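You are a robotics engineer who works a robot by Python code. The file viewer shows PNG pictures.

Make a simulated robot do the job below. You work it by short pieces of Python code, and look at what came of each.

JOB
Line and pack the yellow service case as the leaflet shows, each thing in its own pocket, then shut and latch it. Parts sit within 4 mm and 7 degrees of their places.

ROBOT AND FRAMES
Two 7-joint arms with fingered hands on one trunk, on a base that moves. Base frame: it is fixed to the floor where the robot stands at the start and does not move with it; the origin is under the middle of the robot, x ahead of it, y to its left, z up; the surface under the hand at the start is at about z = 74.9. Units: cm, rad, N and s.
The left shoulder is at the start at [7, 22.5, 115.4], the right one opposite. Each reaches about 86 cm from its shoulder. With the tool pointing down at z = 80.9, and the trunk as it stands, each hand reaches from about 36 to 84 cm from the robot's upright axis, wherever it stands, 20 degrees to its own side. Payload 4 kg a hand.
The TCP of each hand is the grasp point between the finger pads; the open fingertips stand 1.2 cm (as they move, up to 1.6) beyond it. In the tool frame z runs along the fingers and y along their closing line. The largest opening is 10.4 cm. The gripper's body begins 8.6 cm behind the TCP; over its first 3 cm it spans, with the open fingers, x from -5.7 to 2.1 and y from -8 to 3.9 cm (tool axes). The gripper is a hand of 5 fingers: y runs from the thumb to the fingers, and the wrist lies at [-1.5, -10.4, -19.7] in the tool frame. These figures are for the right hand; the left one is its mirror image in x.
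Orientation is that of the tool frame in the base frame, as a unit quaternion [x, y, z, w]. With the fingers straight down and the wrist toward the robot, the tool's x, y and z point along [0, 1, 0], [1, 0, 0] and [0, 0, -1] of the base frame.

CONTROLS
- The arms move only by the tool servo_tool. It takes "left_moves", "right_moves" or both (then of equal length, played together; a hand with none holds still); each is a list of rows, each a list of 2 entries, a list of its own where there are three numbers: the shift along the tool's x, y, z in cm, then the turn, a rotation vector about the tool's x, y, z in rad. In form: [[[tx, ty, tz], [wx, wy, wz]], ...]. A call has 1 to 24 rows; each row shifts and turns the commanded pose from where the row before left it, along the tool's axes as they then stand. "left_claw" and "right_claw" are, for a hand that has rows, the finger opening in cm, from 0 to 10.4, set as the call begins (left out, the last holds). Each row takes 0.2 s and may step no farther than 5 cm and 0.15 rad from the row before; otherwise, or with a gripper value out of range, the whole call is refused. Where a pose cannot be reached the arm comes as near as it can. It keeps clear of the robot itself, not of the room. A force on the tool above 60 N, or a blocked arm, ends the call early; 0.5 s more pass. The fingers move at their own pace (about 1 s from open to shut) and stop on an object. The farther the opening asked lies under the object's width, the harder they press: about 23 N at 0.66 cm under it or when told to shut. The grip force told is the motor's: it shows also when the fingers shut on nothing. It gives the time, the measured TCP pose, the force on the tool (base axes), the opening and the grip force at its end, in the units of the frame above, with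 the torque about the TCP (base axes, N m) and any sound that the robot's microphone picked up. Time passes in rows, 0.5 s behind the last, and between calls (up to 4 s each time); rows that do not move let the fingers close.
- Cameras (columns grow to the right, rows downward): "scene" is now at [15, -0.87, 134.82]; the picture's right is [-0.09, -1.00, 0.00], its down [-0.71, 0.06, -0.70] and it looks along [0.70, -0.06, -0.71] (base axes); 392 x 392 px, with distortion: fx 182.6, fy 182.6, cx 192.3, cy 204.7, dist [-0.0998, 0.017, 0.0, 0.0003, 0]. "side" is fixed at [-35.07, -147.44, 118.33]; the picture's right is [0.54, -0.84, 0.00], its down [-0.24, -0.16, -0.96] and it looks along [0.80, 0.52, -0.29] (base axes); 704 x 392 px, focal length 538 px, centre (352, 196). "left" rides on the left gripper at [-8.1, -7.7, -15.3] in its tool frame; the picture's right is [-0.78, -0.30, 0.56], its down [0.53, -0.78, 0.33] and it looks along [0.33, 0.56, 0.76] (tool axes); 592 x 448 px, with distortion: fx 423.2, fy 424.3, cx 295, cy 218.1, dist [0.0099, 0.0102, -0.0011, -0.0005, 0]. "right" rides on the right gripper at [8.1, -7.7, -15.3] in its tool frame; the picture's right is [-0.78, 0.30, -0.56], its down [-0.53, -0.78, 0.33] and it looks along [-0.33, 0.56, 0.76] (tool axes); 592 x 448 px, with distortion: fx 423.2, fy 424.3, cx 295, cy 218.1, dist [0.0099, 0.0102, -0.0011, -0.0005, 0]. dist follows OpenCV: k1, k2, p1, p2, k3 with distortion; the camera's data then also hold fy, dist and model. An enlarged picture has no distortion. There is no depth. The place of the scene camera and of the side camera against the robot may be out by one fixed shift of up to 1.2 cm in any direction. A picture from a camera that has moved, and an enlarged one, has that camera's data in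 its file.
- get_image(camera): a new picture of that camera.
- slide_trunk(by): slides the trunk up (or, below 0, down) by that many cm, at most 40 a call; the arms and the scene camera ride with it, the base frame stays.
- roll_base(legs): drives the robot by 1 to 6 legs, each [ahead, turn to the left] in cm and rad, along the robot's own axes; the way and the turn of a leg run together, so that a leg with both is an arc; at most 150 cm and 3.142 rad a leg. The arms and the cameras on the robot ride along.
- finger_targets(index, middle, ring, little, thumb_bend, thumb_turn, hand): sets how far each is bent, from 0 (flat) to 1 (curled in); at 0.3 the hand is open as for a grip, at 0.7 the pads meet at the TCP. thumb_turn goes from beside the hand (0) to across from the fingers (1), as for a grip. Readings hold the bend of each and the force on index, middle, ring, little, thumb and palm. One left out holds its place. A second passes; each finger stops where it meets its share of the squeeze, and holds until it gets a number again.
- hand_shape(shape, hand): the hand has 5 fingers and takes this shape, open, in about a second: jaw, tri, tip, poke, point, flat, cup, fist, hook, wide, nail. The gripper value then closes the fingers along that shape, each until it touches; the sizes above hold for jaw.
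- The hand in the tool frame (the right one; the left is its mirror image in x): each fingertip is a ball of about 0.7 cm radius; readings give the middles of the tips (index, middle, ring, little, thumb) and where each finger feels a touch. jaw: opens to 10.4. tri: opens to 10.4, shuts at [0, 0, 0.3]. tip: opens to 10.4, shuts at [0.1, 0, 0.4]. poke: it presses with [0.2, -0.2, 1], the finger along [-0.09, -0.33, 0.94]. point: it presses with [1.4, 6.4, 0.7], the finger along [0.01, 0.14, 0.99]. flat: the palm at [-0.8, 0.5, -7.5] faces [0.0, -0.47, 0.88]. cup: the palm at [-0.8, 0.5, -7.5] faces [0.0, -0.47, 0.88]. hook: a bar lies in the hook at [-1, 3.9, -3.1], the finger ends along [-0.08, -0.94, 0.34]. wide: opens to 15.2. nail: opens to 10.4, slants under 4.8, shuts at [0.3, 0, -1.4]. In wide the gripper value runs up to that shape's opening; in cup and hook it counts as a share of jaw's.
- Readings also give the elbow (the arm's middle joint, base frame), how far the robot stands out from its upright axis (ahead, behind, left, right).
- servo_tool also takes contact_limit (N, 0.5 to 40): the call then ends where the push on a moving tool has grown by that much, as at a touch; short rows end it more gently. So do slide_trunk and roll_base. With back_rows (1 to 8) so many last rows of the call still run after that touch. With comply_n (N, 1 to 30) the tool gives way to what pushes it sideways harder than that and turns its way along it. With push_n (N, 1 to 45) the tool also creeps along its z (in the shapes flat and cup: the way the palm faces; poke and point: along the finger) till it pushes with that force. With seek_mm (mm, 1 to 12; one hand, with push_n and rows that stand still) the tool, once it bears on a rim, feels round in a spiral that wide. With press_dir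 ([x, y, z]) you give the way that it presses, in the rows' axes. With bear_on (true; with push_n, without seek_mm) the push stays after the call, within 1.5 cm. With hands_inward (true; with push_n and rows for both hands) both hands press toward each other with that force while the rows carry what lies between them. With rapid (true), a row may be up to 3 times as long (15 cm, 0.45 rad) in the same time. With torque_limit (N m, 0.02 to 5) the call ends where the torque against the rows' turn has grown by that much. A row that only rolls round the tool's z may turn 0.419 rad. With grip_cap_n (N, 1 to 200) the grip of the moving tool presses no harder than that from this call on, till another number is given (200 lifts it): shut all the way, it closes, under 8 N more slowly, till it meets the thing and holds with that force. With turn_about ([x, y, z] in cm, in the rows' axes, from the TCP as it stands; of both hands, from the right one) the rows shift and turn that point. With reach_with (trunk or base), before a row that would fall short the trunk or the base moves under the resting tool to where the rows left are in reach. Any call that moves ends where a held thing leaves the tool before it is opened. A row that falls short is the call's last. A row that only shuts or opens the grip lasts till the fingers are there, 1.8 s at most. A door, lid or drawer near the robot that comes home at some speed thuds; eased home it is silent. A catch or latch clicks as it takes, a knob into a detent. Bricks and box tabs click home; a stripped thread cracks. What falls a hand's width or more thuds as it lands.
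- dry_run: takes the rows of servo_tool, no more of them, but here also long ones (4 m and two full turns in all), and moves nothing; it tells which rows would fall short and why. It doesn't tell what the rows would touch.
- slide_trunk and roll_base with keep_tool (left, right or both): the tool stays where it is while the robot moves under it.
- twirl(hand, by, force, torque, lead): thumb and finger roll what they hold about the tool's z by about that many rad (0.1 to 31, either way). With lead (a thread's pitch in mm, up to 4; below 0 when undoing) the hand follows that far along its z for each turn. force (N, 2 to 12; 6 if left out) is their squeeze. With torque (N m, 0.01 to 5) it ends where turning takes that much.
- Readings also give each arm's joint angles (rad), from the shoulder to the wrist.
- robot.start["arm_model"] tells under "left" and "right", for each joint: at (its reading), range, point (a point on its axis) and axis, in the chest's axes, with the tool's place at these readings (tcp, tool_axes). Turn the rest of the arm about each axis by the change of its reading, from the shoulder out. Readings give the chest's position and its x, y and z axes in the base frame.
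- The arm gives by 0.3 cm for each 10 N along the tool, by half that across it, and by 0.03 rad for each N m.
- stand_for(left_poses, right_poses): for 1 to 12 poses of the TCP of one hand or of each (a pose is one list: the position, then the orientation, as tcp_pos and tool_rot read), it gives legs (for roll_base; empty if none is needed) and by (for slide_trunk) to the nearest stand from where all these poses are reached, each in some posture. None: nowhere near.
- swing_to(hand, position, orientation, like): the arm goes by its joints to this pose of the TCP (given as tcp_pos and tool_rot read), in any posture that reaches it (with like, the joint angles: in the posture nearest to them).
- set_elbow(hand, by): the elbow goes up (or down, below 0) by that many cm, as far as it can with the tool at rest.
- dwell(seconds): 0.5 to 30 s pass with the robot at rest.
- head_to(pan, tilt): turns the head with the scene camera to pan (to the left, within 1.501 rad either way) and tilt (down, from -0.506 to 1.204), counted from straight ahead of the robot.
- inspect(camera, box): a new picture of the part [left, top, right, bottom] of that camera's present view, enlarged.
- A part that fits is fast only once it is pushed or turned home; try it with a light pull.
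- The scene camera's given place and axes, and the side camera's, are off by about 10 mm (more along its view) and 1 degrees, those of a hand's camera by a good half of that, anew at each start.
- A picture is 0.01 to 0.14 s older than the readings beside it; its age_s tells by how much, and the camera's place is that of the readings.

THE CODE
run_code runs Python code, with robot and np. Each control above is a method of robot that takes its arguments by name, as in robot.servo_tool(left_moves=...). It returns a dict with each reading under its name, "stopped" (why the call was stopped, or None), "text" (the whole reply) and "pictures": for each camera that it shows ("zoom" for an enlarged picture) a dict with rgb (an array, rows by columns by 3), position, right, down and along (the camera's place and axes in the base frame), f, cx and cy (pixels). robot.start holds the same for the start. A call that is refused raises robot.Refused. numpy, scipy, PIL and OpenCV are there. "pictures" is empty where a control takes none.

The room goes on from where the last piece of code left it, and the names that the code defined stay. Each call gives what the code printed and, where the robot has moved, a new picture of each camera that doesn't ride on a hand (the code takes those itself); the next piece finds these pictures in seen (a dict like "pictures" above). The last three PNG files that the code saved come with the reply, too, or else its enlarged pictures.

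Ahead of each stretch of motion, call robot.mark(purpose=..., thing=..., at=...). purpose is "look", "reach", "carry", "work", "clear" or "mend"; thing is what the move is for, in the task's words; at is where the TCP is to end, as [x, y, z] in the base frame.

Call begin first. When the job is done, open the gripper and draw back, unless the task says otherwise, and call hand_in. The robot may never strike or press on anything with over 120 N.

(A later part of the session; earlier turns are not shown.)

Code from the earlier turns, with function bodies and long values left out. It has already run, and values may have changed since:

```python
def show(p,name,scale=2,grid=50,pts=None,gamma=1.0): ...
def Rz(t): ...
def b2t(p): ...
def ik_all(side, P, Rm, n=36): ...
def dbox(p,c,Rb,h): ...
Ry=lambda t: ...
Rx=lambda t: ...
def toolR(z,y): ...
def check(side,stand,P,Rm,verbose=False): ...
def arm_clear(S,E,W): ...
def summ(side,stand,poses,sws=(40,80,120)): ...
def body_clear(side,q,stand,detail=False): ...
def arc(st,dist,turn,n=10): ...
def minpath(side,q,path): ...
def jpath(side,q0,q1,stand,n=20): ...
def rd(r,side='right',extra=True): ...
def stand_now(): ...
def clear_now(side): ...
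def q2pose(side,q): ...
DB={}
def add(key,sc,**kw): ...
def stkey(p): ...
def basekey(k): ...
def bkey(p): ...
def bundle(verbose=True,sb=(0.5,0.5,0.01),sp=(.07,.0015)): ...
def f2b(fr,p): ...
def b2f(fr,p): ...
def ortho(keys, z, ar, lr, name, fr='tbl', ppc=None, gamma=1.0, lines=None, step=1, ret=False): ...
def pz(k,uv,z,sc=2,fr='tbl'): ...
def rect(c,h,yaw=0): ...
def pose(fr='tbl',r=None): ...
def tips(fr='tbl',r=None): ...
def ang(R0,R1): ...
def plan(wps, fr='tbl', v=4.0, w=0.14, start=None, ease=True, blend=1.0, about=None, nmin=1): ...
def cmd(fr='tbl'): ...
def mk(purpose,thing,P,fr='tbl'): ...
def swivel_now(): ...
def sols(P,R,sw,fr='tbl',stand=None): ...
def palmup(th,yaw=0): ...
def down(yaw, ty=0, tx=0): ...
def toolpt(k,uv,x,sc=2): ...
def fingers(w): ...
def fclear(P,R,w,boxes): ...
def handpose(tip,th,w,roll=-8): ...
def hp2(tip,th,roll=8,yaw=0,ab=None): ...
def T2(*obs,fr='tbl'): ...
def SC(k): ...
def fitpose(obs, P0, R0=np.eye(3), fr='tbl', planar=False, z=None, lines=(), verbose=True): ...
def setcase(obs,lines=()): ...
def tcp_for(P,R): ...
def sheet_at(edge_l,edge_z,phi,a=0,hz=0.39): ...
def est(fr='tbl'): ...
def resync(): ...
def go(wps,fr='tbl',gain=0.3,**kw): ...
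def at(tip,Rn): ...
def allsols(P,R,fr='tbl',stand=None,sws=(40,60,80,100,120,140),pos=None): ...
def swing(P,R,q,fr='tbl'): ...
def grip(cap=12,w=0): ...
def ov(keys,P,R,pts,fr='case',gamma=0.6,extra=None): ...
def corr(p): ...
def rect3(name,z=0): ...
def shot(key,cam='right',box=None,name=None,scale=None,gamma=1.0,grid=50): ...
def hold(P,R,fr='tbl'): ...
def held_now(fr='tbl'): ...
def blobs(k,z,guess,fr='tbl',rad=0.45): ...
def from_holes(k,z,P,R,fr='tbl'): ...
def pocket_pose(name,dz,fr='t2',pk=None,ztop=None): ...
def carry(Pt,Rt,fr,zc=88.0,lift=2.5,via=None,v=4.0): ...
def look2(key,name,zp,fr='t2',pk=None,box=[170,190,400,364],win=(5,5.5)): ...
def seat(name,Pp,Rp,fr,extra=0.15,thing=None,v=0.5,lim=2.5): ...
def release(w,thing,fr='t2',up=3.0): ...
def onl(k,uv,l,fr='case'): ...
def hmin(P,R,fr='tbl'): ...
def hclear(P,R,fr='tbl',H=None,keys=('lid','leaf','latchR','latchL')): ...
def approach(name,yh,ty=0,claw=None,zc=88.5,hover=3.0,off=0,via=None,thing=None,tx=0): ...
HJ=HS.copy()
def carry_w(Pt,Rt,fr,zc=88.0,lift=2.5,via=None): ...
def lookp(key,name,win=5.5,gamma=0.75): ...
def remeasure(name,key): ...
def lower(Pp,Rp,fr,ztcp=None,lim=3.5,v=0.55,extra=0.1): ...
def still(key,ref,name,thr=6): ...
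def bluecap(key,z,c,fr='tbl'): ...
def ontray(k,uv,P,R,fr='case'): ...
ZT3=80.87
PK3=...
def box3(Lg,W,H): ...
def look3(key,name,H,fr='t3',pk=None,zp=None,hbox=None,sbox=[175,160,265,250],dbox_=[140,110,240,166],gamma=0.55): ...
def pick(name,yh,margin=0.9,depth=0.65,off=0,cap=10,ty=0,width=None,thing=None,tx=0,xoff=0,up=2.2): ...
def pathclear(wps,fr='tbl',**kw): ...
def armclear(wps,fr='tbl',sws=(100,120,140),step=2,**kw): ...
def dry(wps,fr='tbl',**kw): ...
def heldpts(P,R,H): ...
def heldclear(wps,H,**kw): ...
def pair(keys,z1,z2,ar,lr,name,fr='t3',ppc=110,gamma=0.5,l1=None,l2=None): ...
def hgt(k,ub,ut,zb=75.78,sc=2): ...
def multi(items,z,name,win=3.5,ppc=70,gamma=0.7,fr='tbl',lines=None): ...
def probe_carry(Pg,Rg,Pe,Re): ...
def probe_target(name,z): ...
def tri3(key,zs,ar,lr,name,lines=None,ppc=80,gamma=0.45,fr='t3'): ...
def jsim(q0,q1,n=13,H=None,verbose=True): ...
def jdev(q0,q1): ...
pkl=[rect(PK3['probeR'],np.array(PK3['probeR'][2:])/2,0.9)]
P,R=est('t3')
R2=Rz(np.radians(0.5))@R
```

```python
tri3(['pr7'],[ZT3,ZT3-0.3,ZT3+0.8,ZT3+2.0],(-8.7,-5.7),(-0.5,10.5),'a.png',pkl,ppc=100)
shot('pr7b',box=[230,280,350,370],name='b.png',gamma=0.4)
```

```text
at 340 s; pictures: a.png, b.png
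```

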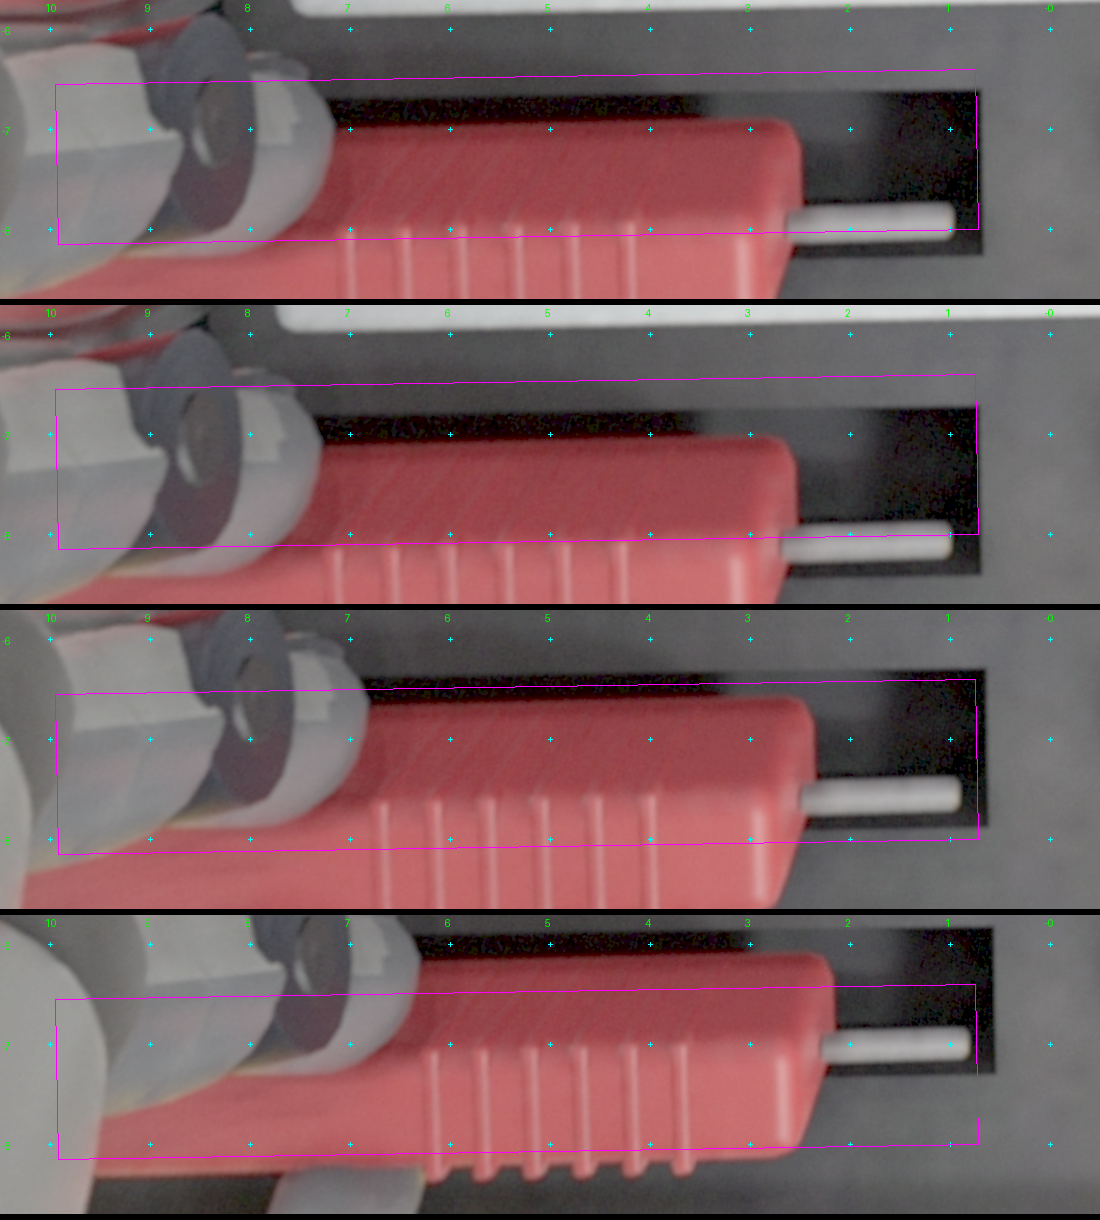

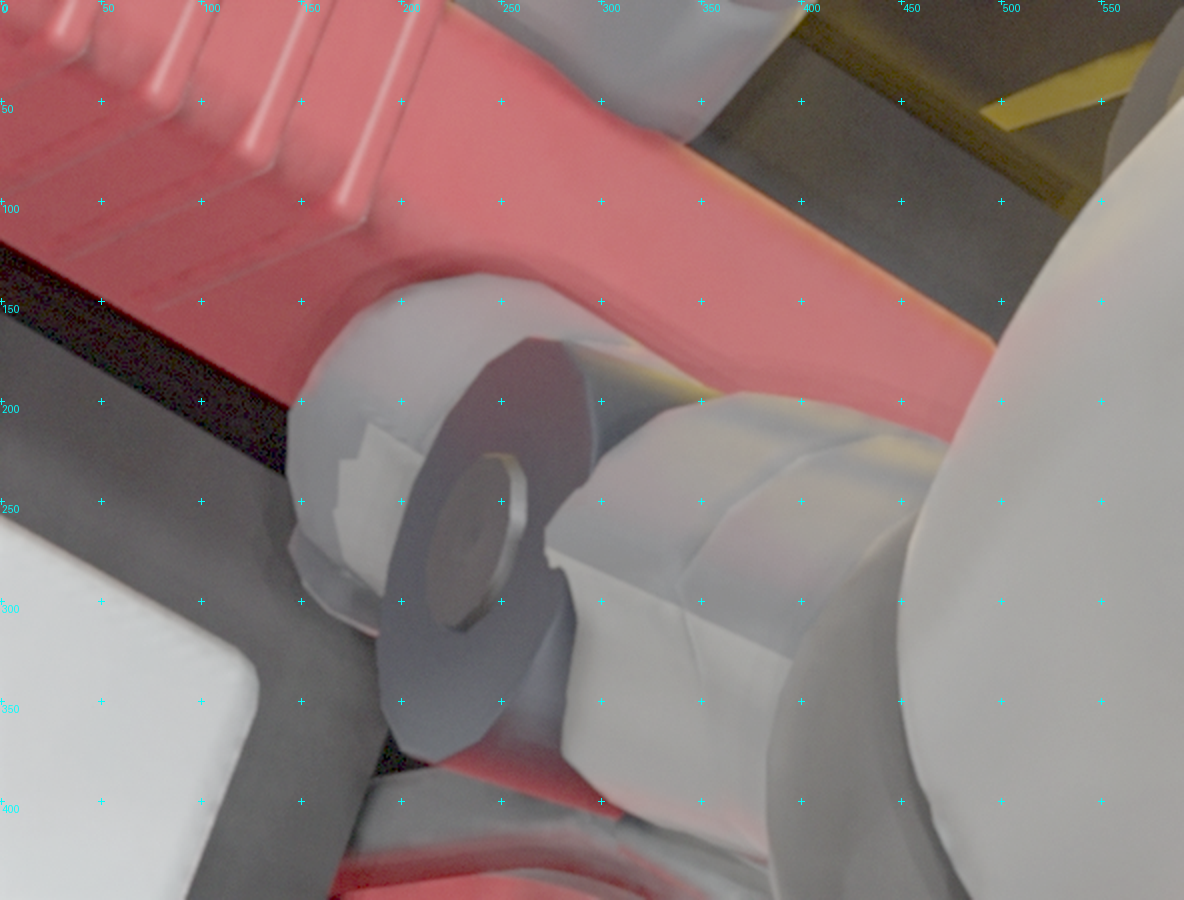

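```python
P,R=est('t3')
r=go([([P[0]+0.05,P[1]-0.02,P[2]-0.55],R)],fr='t3',v=0.3,contact_limit=3.0)
shot('pr8',box=[100,150,400,400],name='a.png',gamma=0.45); shot('pr8d','side',box=[155,128,190,148],name='b.png',gamma=0.5)
```

```text
t 340.6 stop None | tcp [87.59 13.38 82.44] tbl [78.17 41.71 82.44] F [-0.1, 0.3, -1.0] T [-0.01, 0.03, 0.0] w 0.99 gf 12.0
   q [0.852, 1.094, -1.014, 1.141, -1.222, 1.634, 1.115] elb [ 74.27  16.31 109.16] chest [24.4, 10.82, 119.52] ff [10.6, 0.0, 0.0, 0.0, 10.7, 0.0] clear {'table': (23.8, 6.4), 'case': (15.3, -2.1), 'stack': (18.0, 7.5)}
   right_touch [[0.24, 0.6, 0.37], None, None, None, [0.23, -0.84, 0.21]]
   rows 3 t3 [-7.6   7.36 82.44] err [ 0.13 -0.1  -0.03] rot err [ 0. -0. -0.]
at 341 s; pictures: scene, side, a.png, b.png
```

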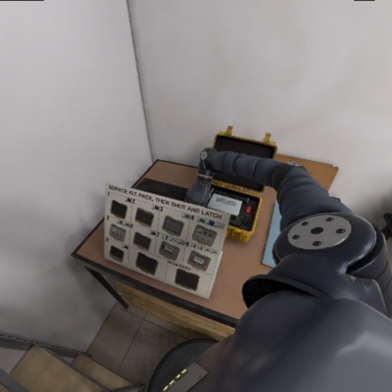

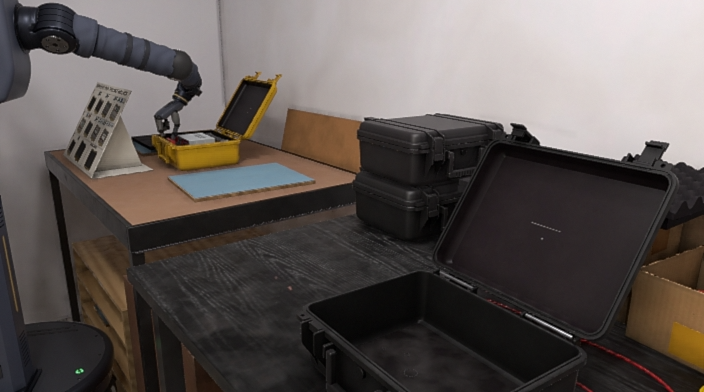

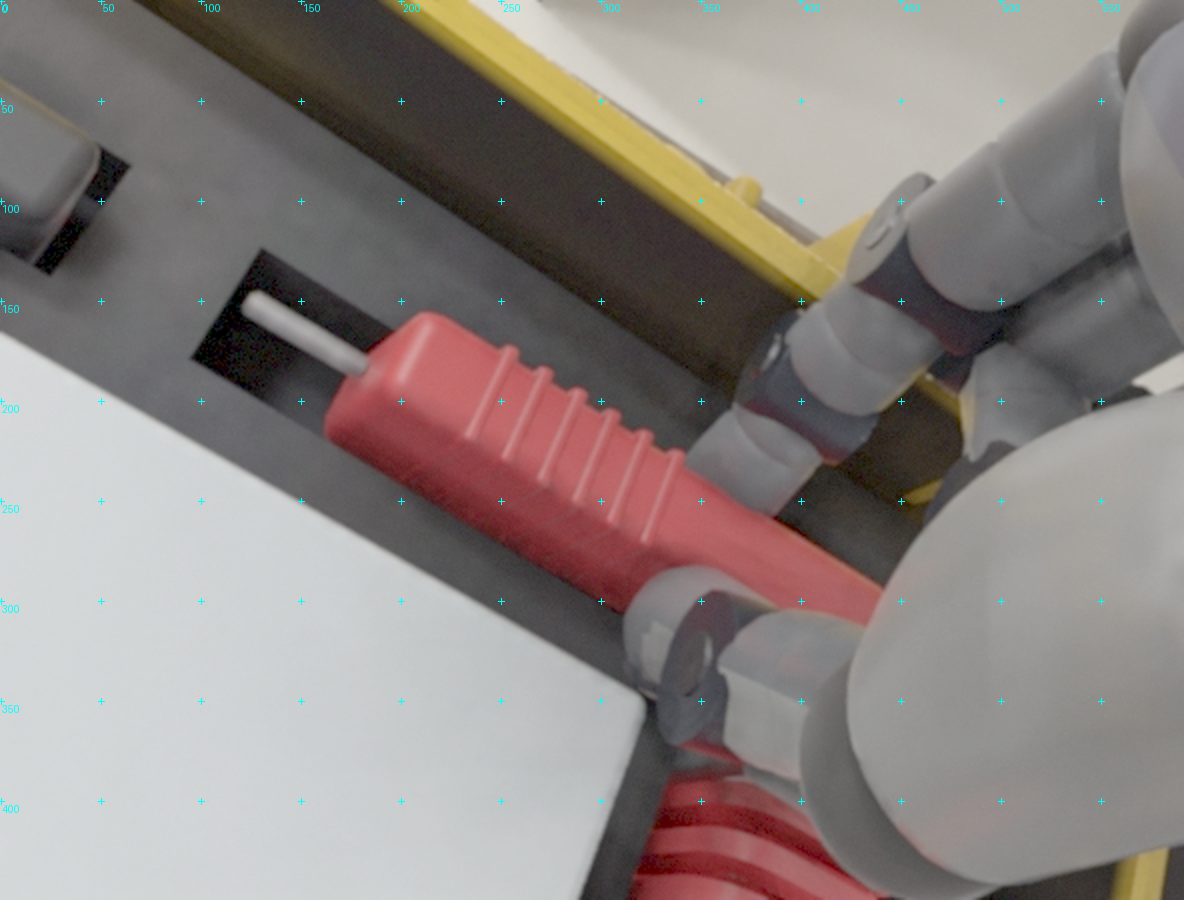

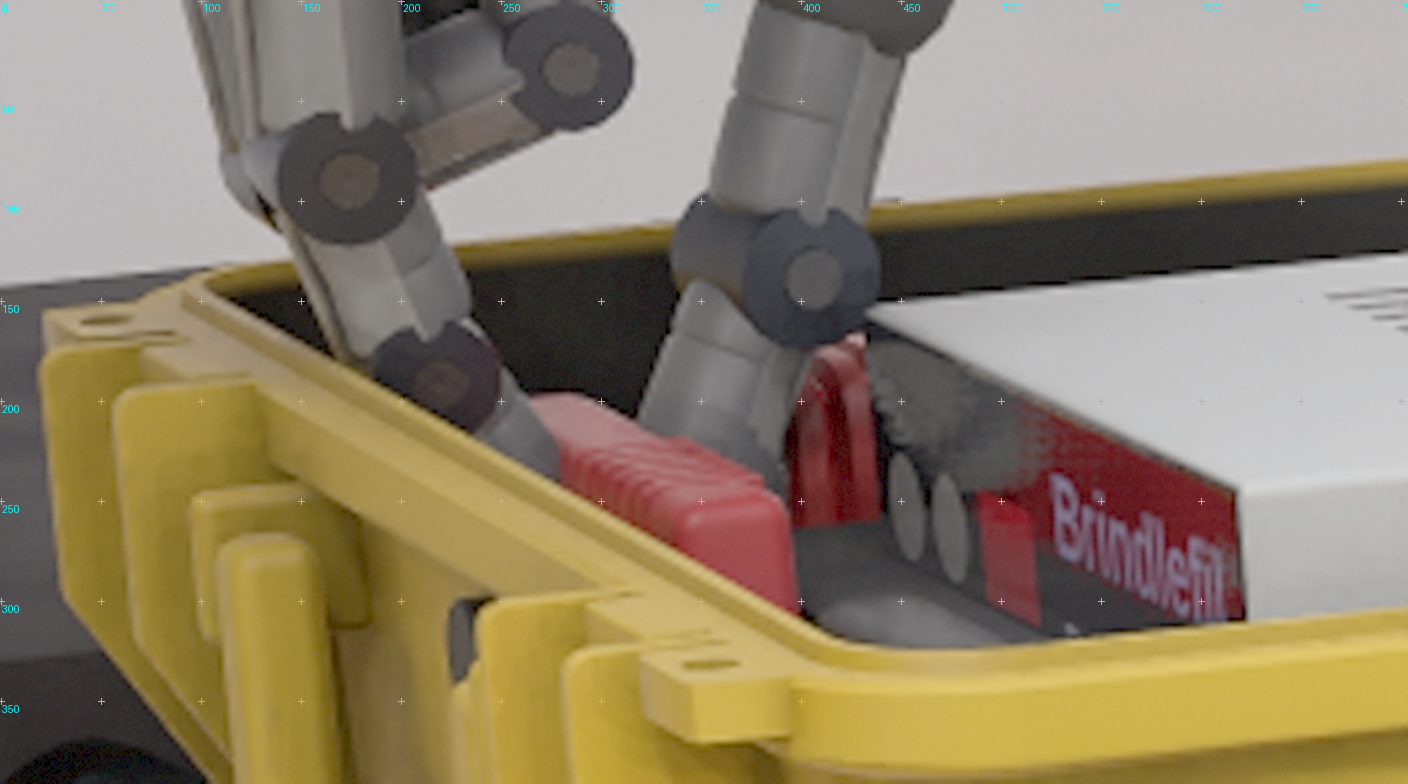

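```python
r=release(1.55,'red probe','t3',up=4.0)
shot('pr9',box=[50,130,400,400],name='a.png',gamma=0.45); shot('pr9d','side',box=[150,108,240,160],name='b.png',gamma=0.55); shot('pr10',name='c.png',gamma=0.5)
```

```text
t 342.7 stop None | tcp [87.43 13.39 86.4 ] tbl [78.02 41.67 86.4 ] F [0.8, -0.5, 0.6] T [0.0, -0.01, -0.03] w 1.63 gf 0.1
   rows 6 t3 [-7.75  7.3  86.4 ] err [-0.06 -0.12 -0.06] rot err [ 0. -0. -0.]
at 343 s; pictures: scene, side, a.png, b.png, c.png
```

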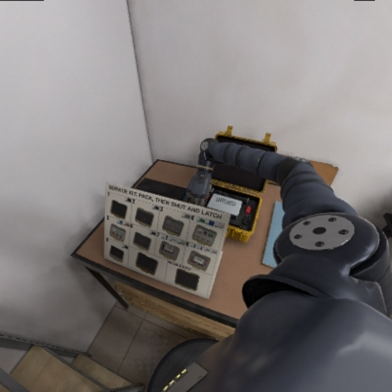

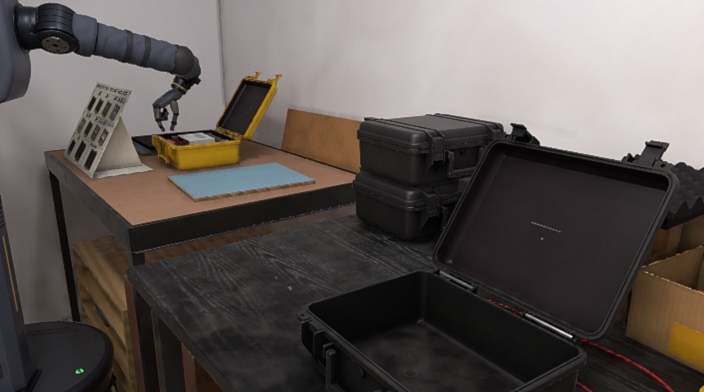

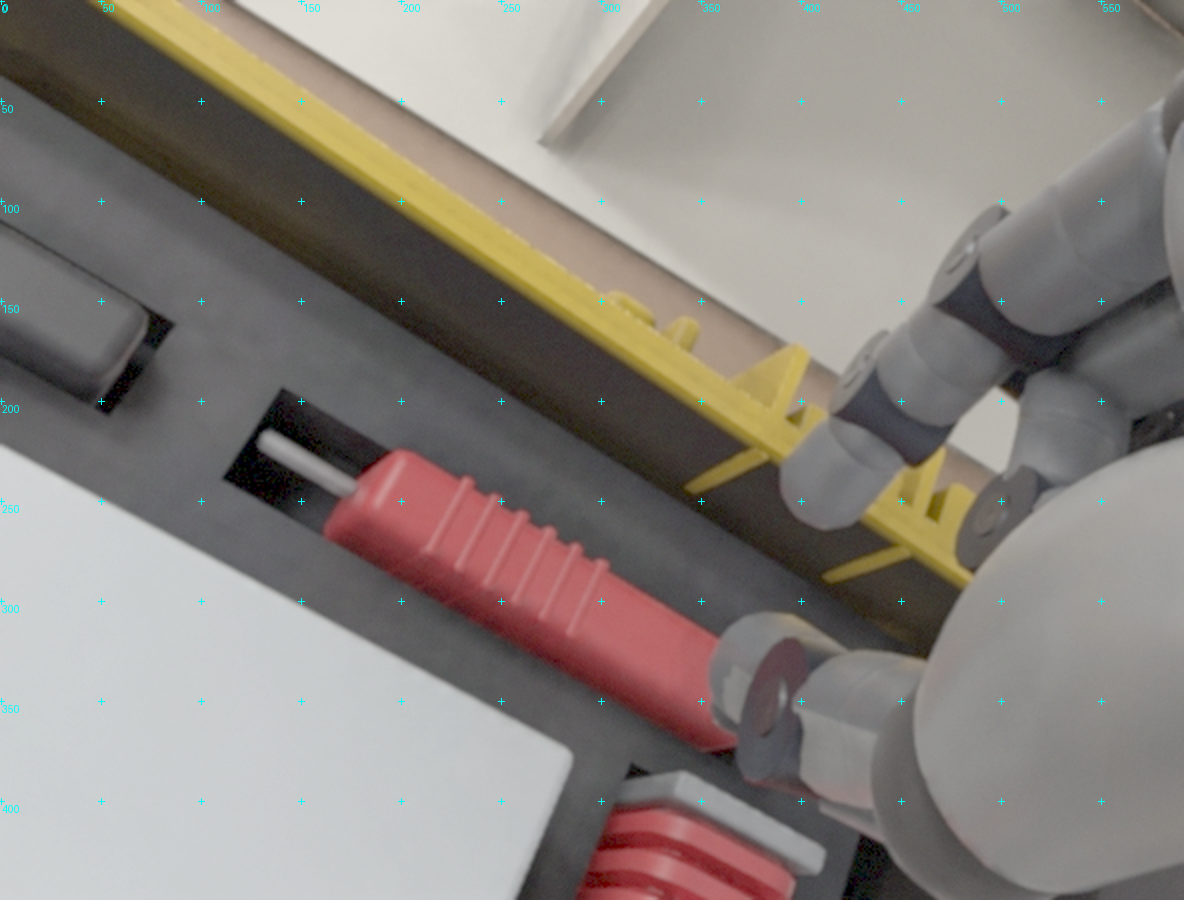

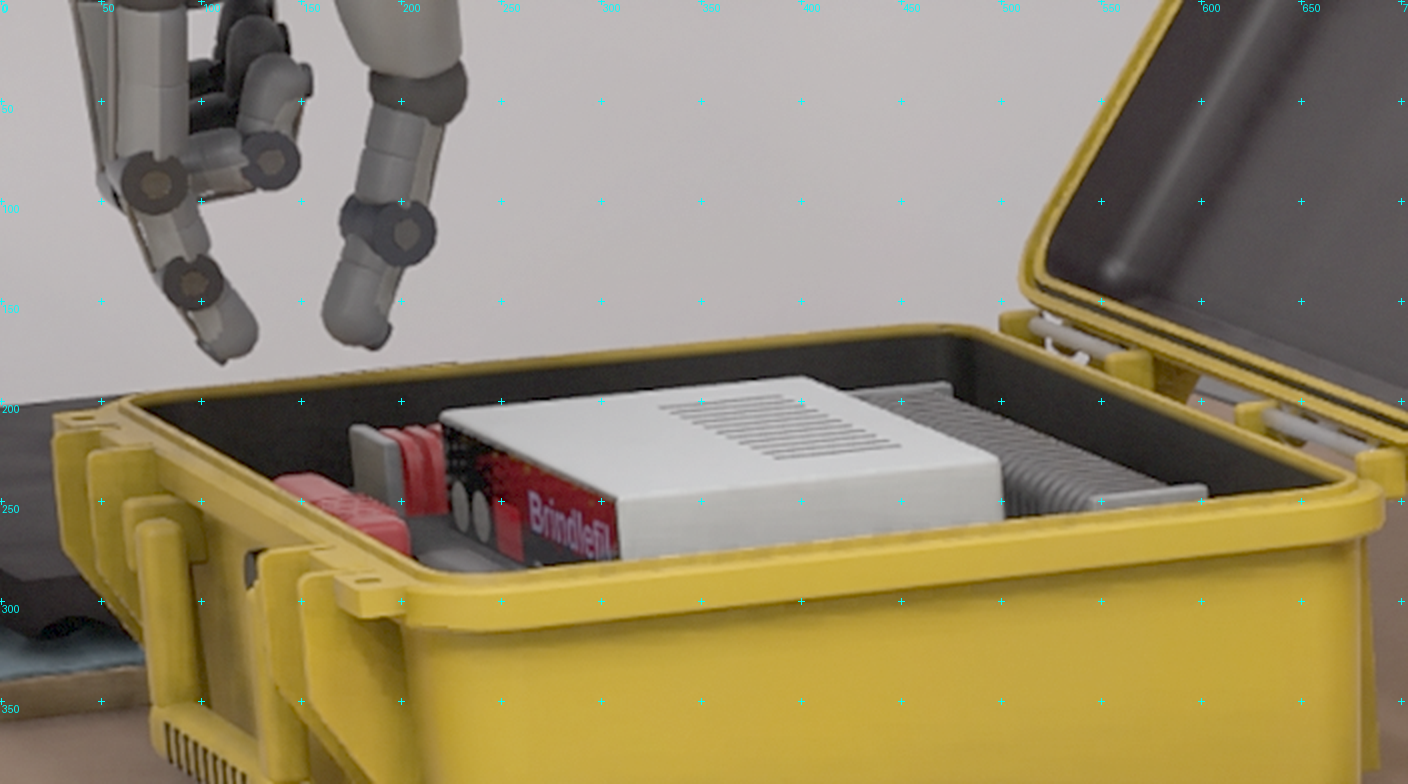

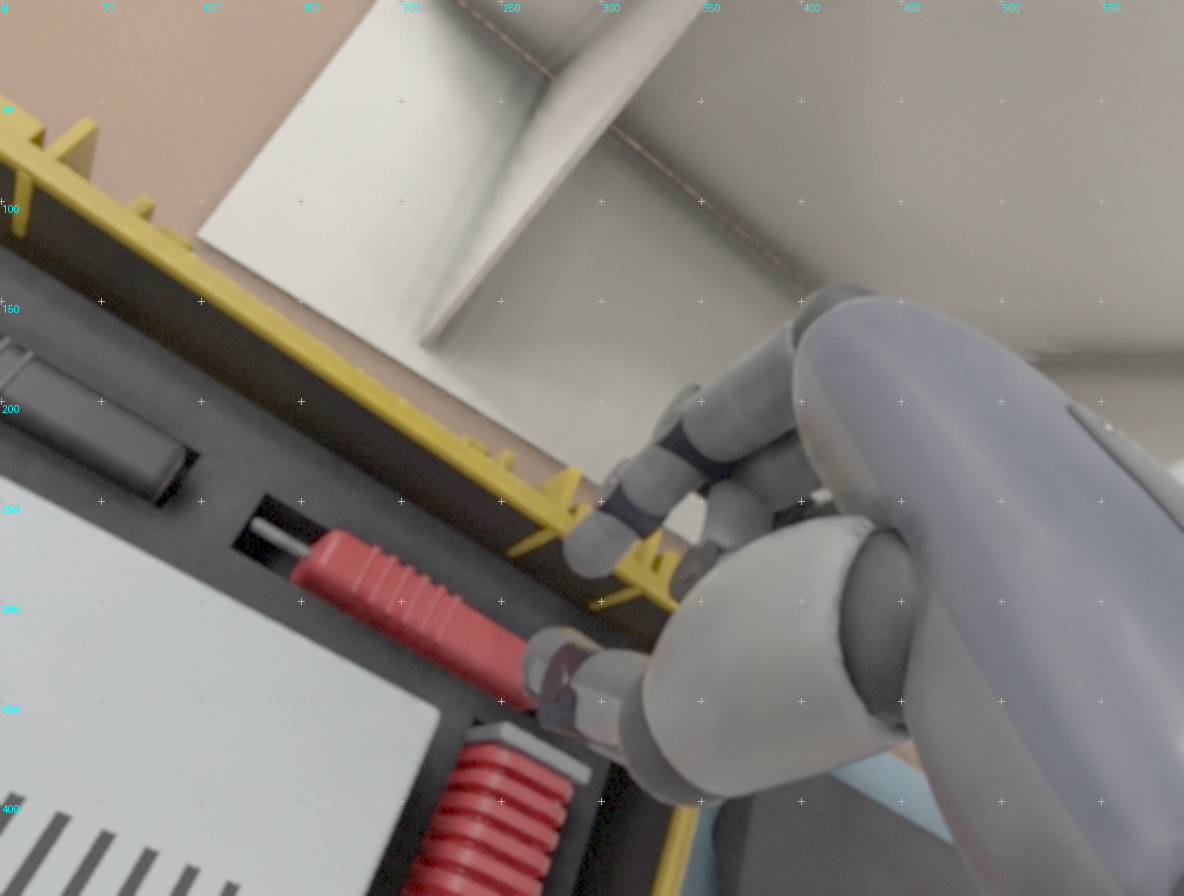

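```python
shot('pr9e','side',box=[158,132,188,149],name='a.png',gamma=0.5)
pk2=pkl+[rect(PK3['probeK'],np.array(PK3['probeK'][2:])/2,0.9)]
tri3(['pr9','pr10'],[ZT3,ZT3+1.0],(-8.7,-5.7),(-4,10.5),'b.png',pk2,ppc=90)
```

```text
at 343 s; pictures: a.png, b.png
```

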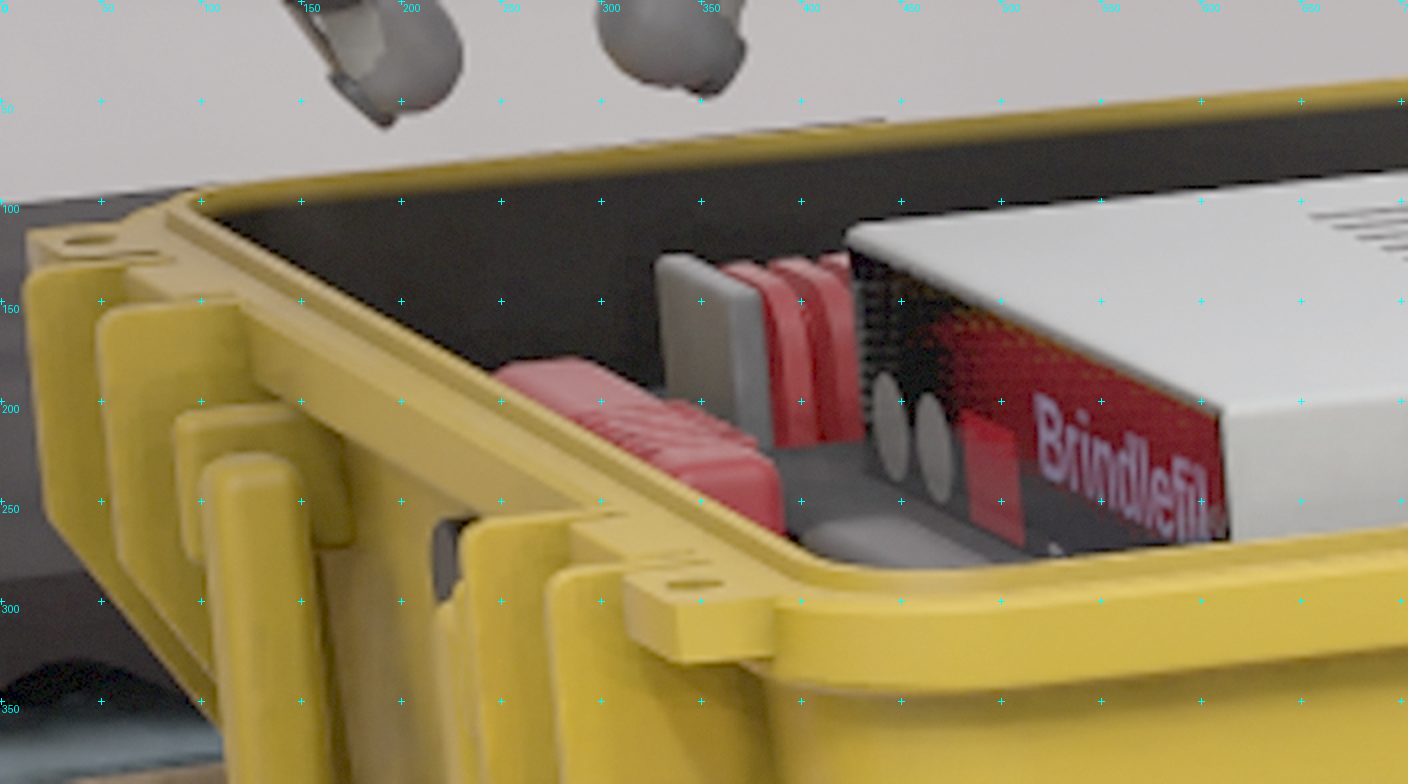

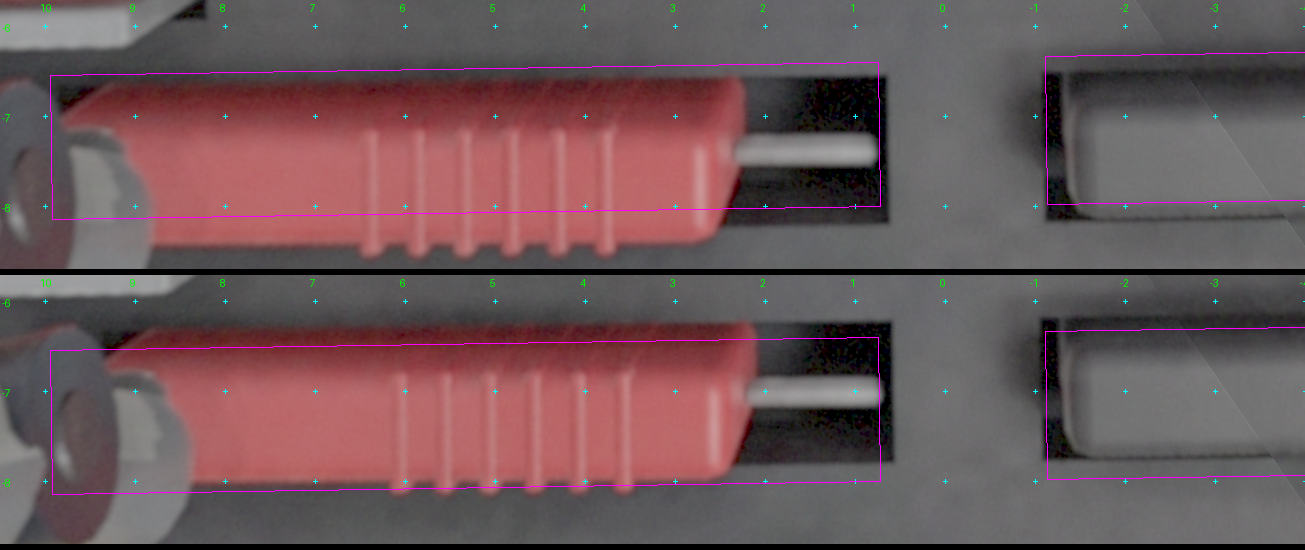

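```python
for n,uv,l in [('red rear',(545,360),9.2),('red front',(725,452),2.7),('black rear',(860,517),-1.6),('psu FL',(855,226),6.0),('psu FR',(1222,408),-6.8),('coil top',(680,255),11.2),('tray at coil',(772,447),8.5)]:
    print(n,onl('pr9e',uv,l,'t3'))
for n,uv,l in [('red rear',(570,393),9.3),('red front',(740,498),2.8)]: print('before',n,onl('pr8d',uv,l,'t3'))
ortho('pk8',ZT3,(-8.7,-5.7),(-11,-5),'a.png','t3',ppc=110,gamma=0.45,lines=pk2)
print(b2f('t3',corr(DB['pr9'])['position']))
shot('pr11',box=[110,230,200,300],name='b.png',gamma=0.4)
```

```text
red rear [-7.32  9.2  81.92]
red front [-7.17  2.7  81.88]
black rear [-6.96 -1.6  81.83]
psu FL [-4.64  6.   83.65]
psu FR [-4.52 -6.8  83.58]
coil top [-5.2  11.2  82.61]
tray at coil [-5.09  8.5  80.81]
before red rear [-7.15  9.3  82.42]
before red front [-7.12  2.8  82.23]
[  0.37  -0.52 101.98]
at 343 s; pictures: a.png, b.png
```

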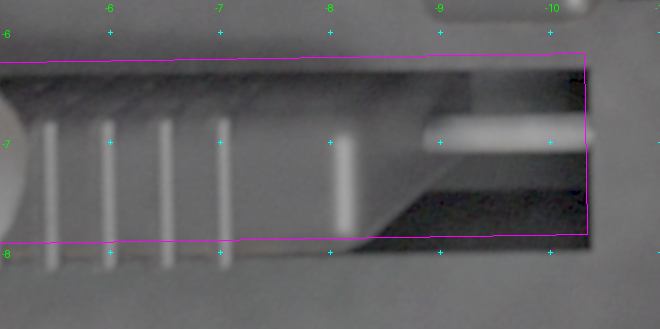

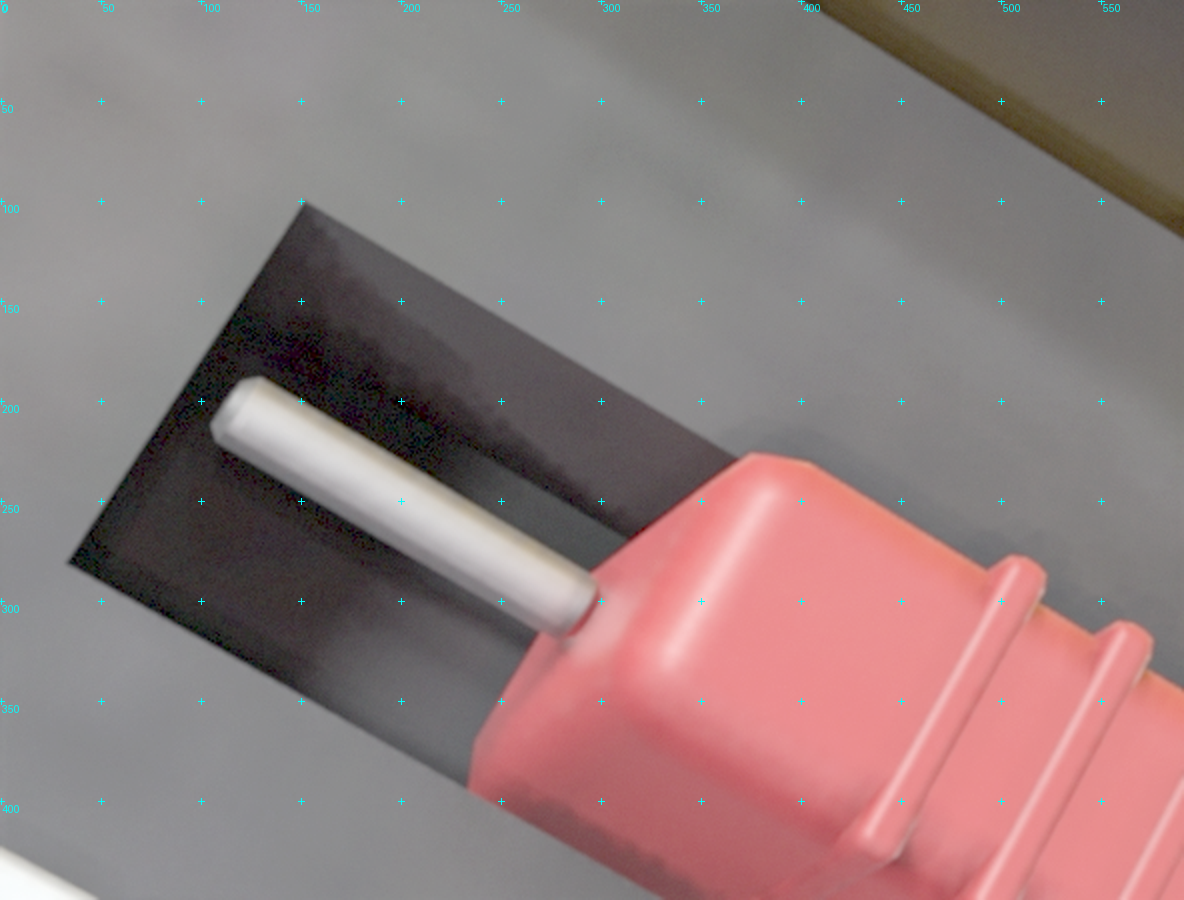

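```python
show(DB['c8'],'a.png',2,gamma=0.5); shot('f0d','side',box=[120,120,180,165],name='b.png',gamma=0.45); shot('f0s','scene',box=[130,160,210,215],name='c.png',gamma=0.45)
print(np.round(HJ,1).tolist())
```

```text
[[0.6, 5.9, 0.3, 1.0], [-4.3, 5.7, -1.9, 1.0], [-2.0, 6.0, 0.2, 1.0], [0.0, -6.0, 0.2, 1.0], [0.0, -6.0, -4.0, 1.3], [-1.8, -2.0, -10.0, 5.0], [-1.8, 3.5, -6.0, 3.6], [8.1, -7.7, -15.3, 3.0], [-1.5, -6.5, -14.5, 4.2]]
at 343 s; pictures: a.png, b.png, c.png
```

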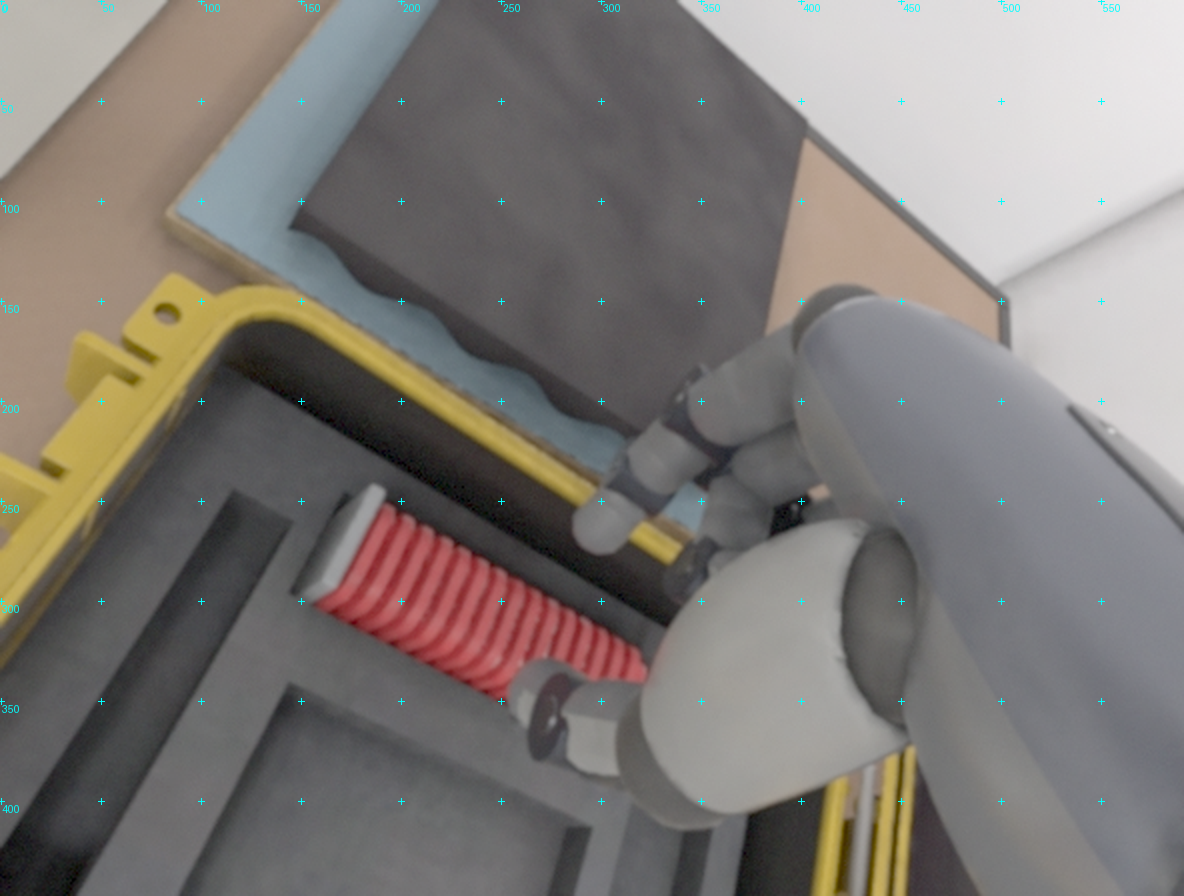

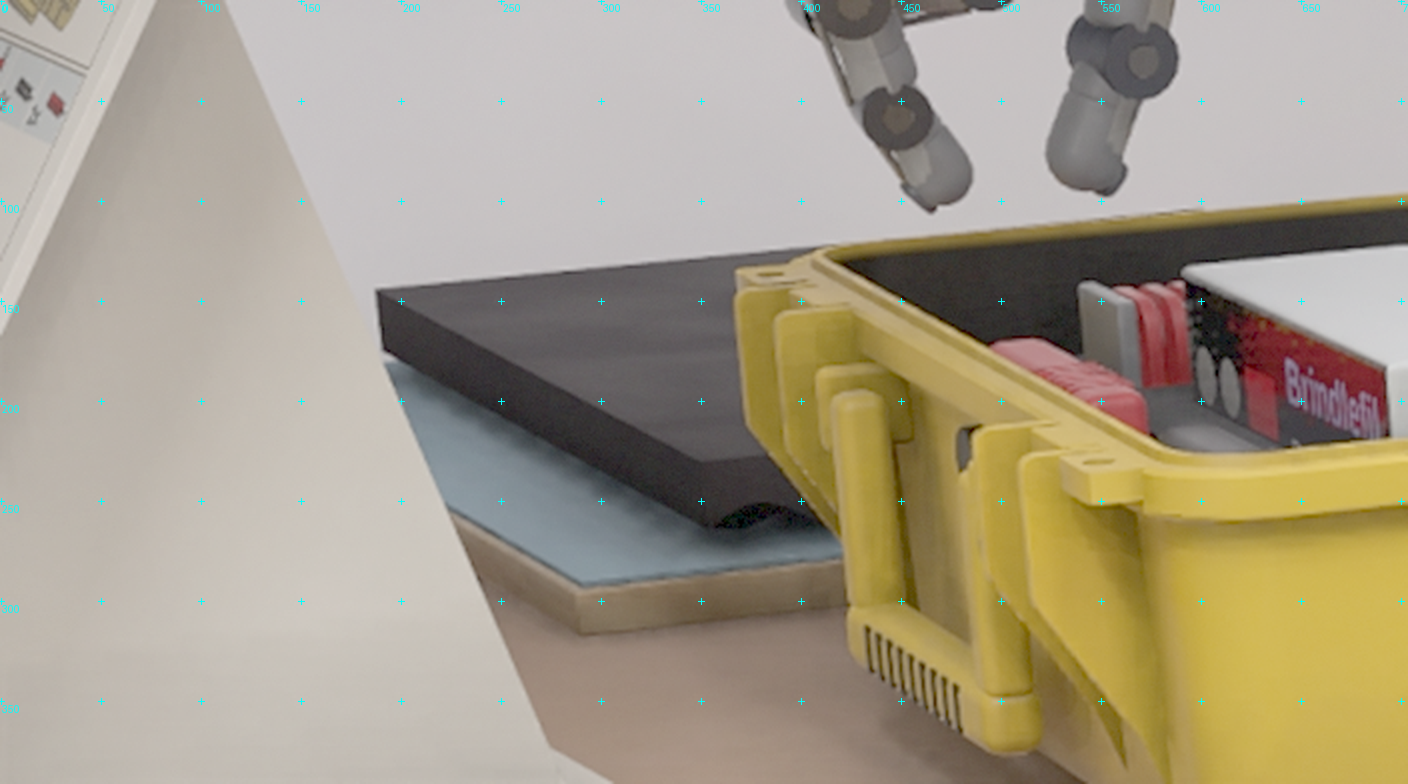

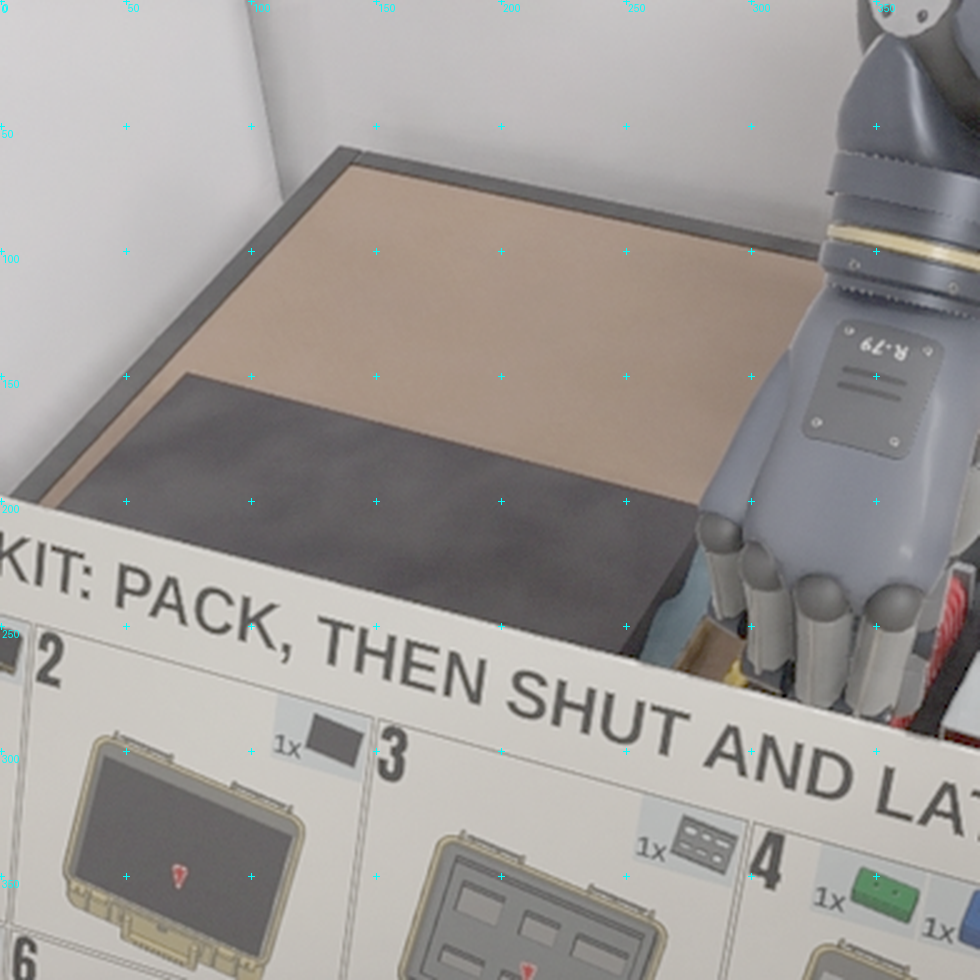

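```python
shot('lf9','scene',box=[100,235,165,290],name='a.png',gamma=0.8); shot('lf9b','scene',box=[150,235,215,300],name='b.png',gamma=0.8)
print('side FR top',onl('f0d',(703,462),55.1,'tbl'),'bottom',onl('f0d',(715,528),55.1,'tbl'),'FL top',onl('f0d',(376,290),80.7,'tbl'),'FL bot',onl('f0d',(381,350),80.7,'tbl'),'board',onl('f0d',(581,588),53.5,'tbl'),onl('f0d',(581,633),53.5,'tbl'))
for z in (77.4,77.7,78.0): print(z,pz('c8',(297,212),z),pz('c8',(806,122),z),pz('f0d',(703,462),z),pz('f0s',(187,372),z,2.5))
print(pz('c8',(288,230),75.9),pz('c8',(175,208),75.8))
ortho('c8',77.5,(70,98),(48,72),'c.png',ppc=35,gamma=0.5,step=2)
```

```text
side FR top [75.35 55.1  77.92] bottom [75.46 55.1  76.47] FL top [75.73 80.7  77.98] FL bot [75.69 80.7  76.55] board [72.09 53.5  75.84] [71.99 53.5  74.88]
77.4 [75.25 55.31 77.4 ] [95.59 81.21 77.4 ] [76.15 57.83 77.4 ] [95.98 80.96 77.4 ]
77.7 [75.26 55.08 77.7 ] [95.35 80.66 77.7 ] [75.69 56.26 77.7 ] [95.65 80.69 77.7 ]
78.0 [75.27 54.85 78.  ] [95.12 80.11 78.  ] [75.23 54.68 78.  ] [95.32 80.42 78.  ]
[75.25 55.59 75.9 ] [72.07 53.99 75.8 ]
at 343 s; pictures: a.png, b.png, c.png
```

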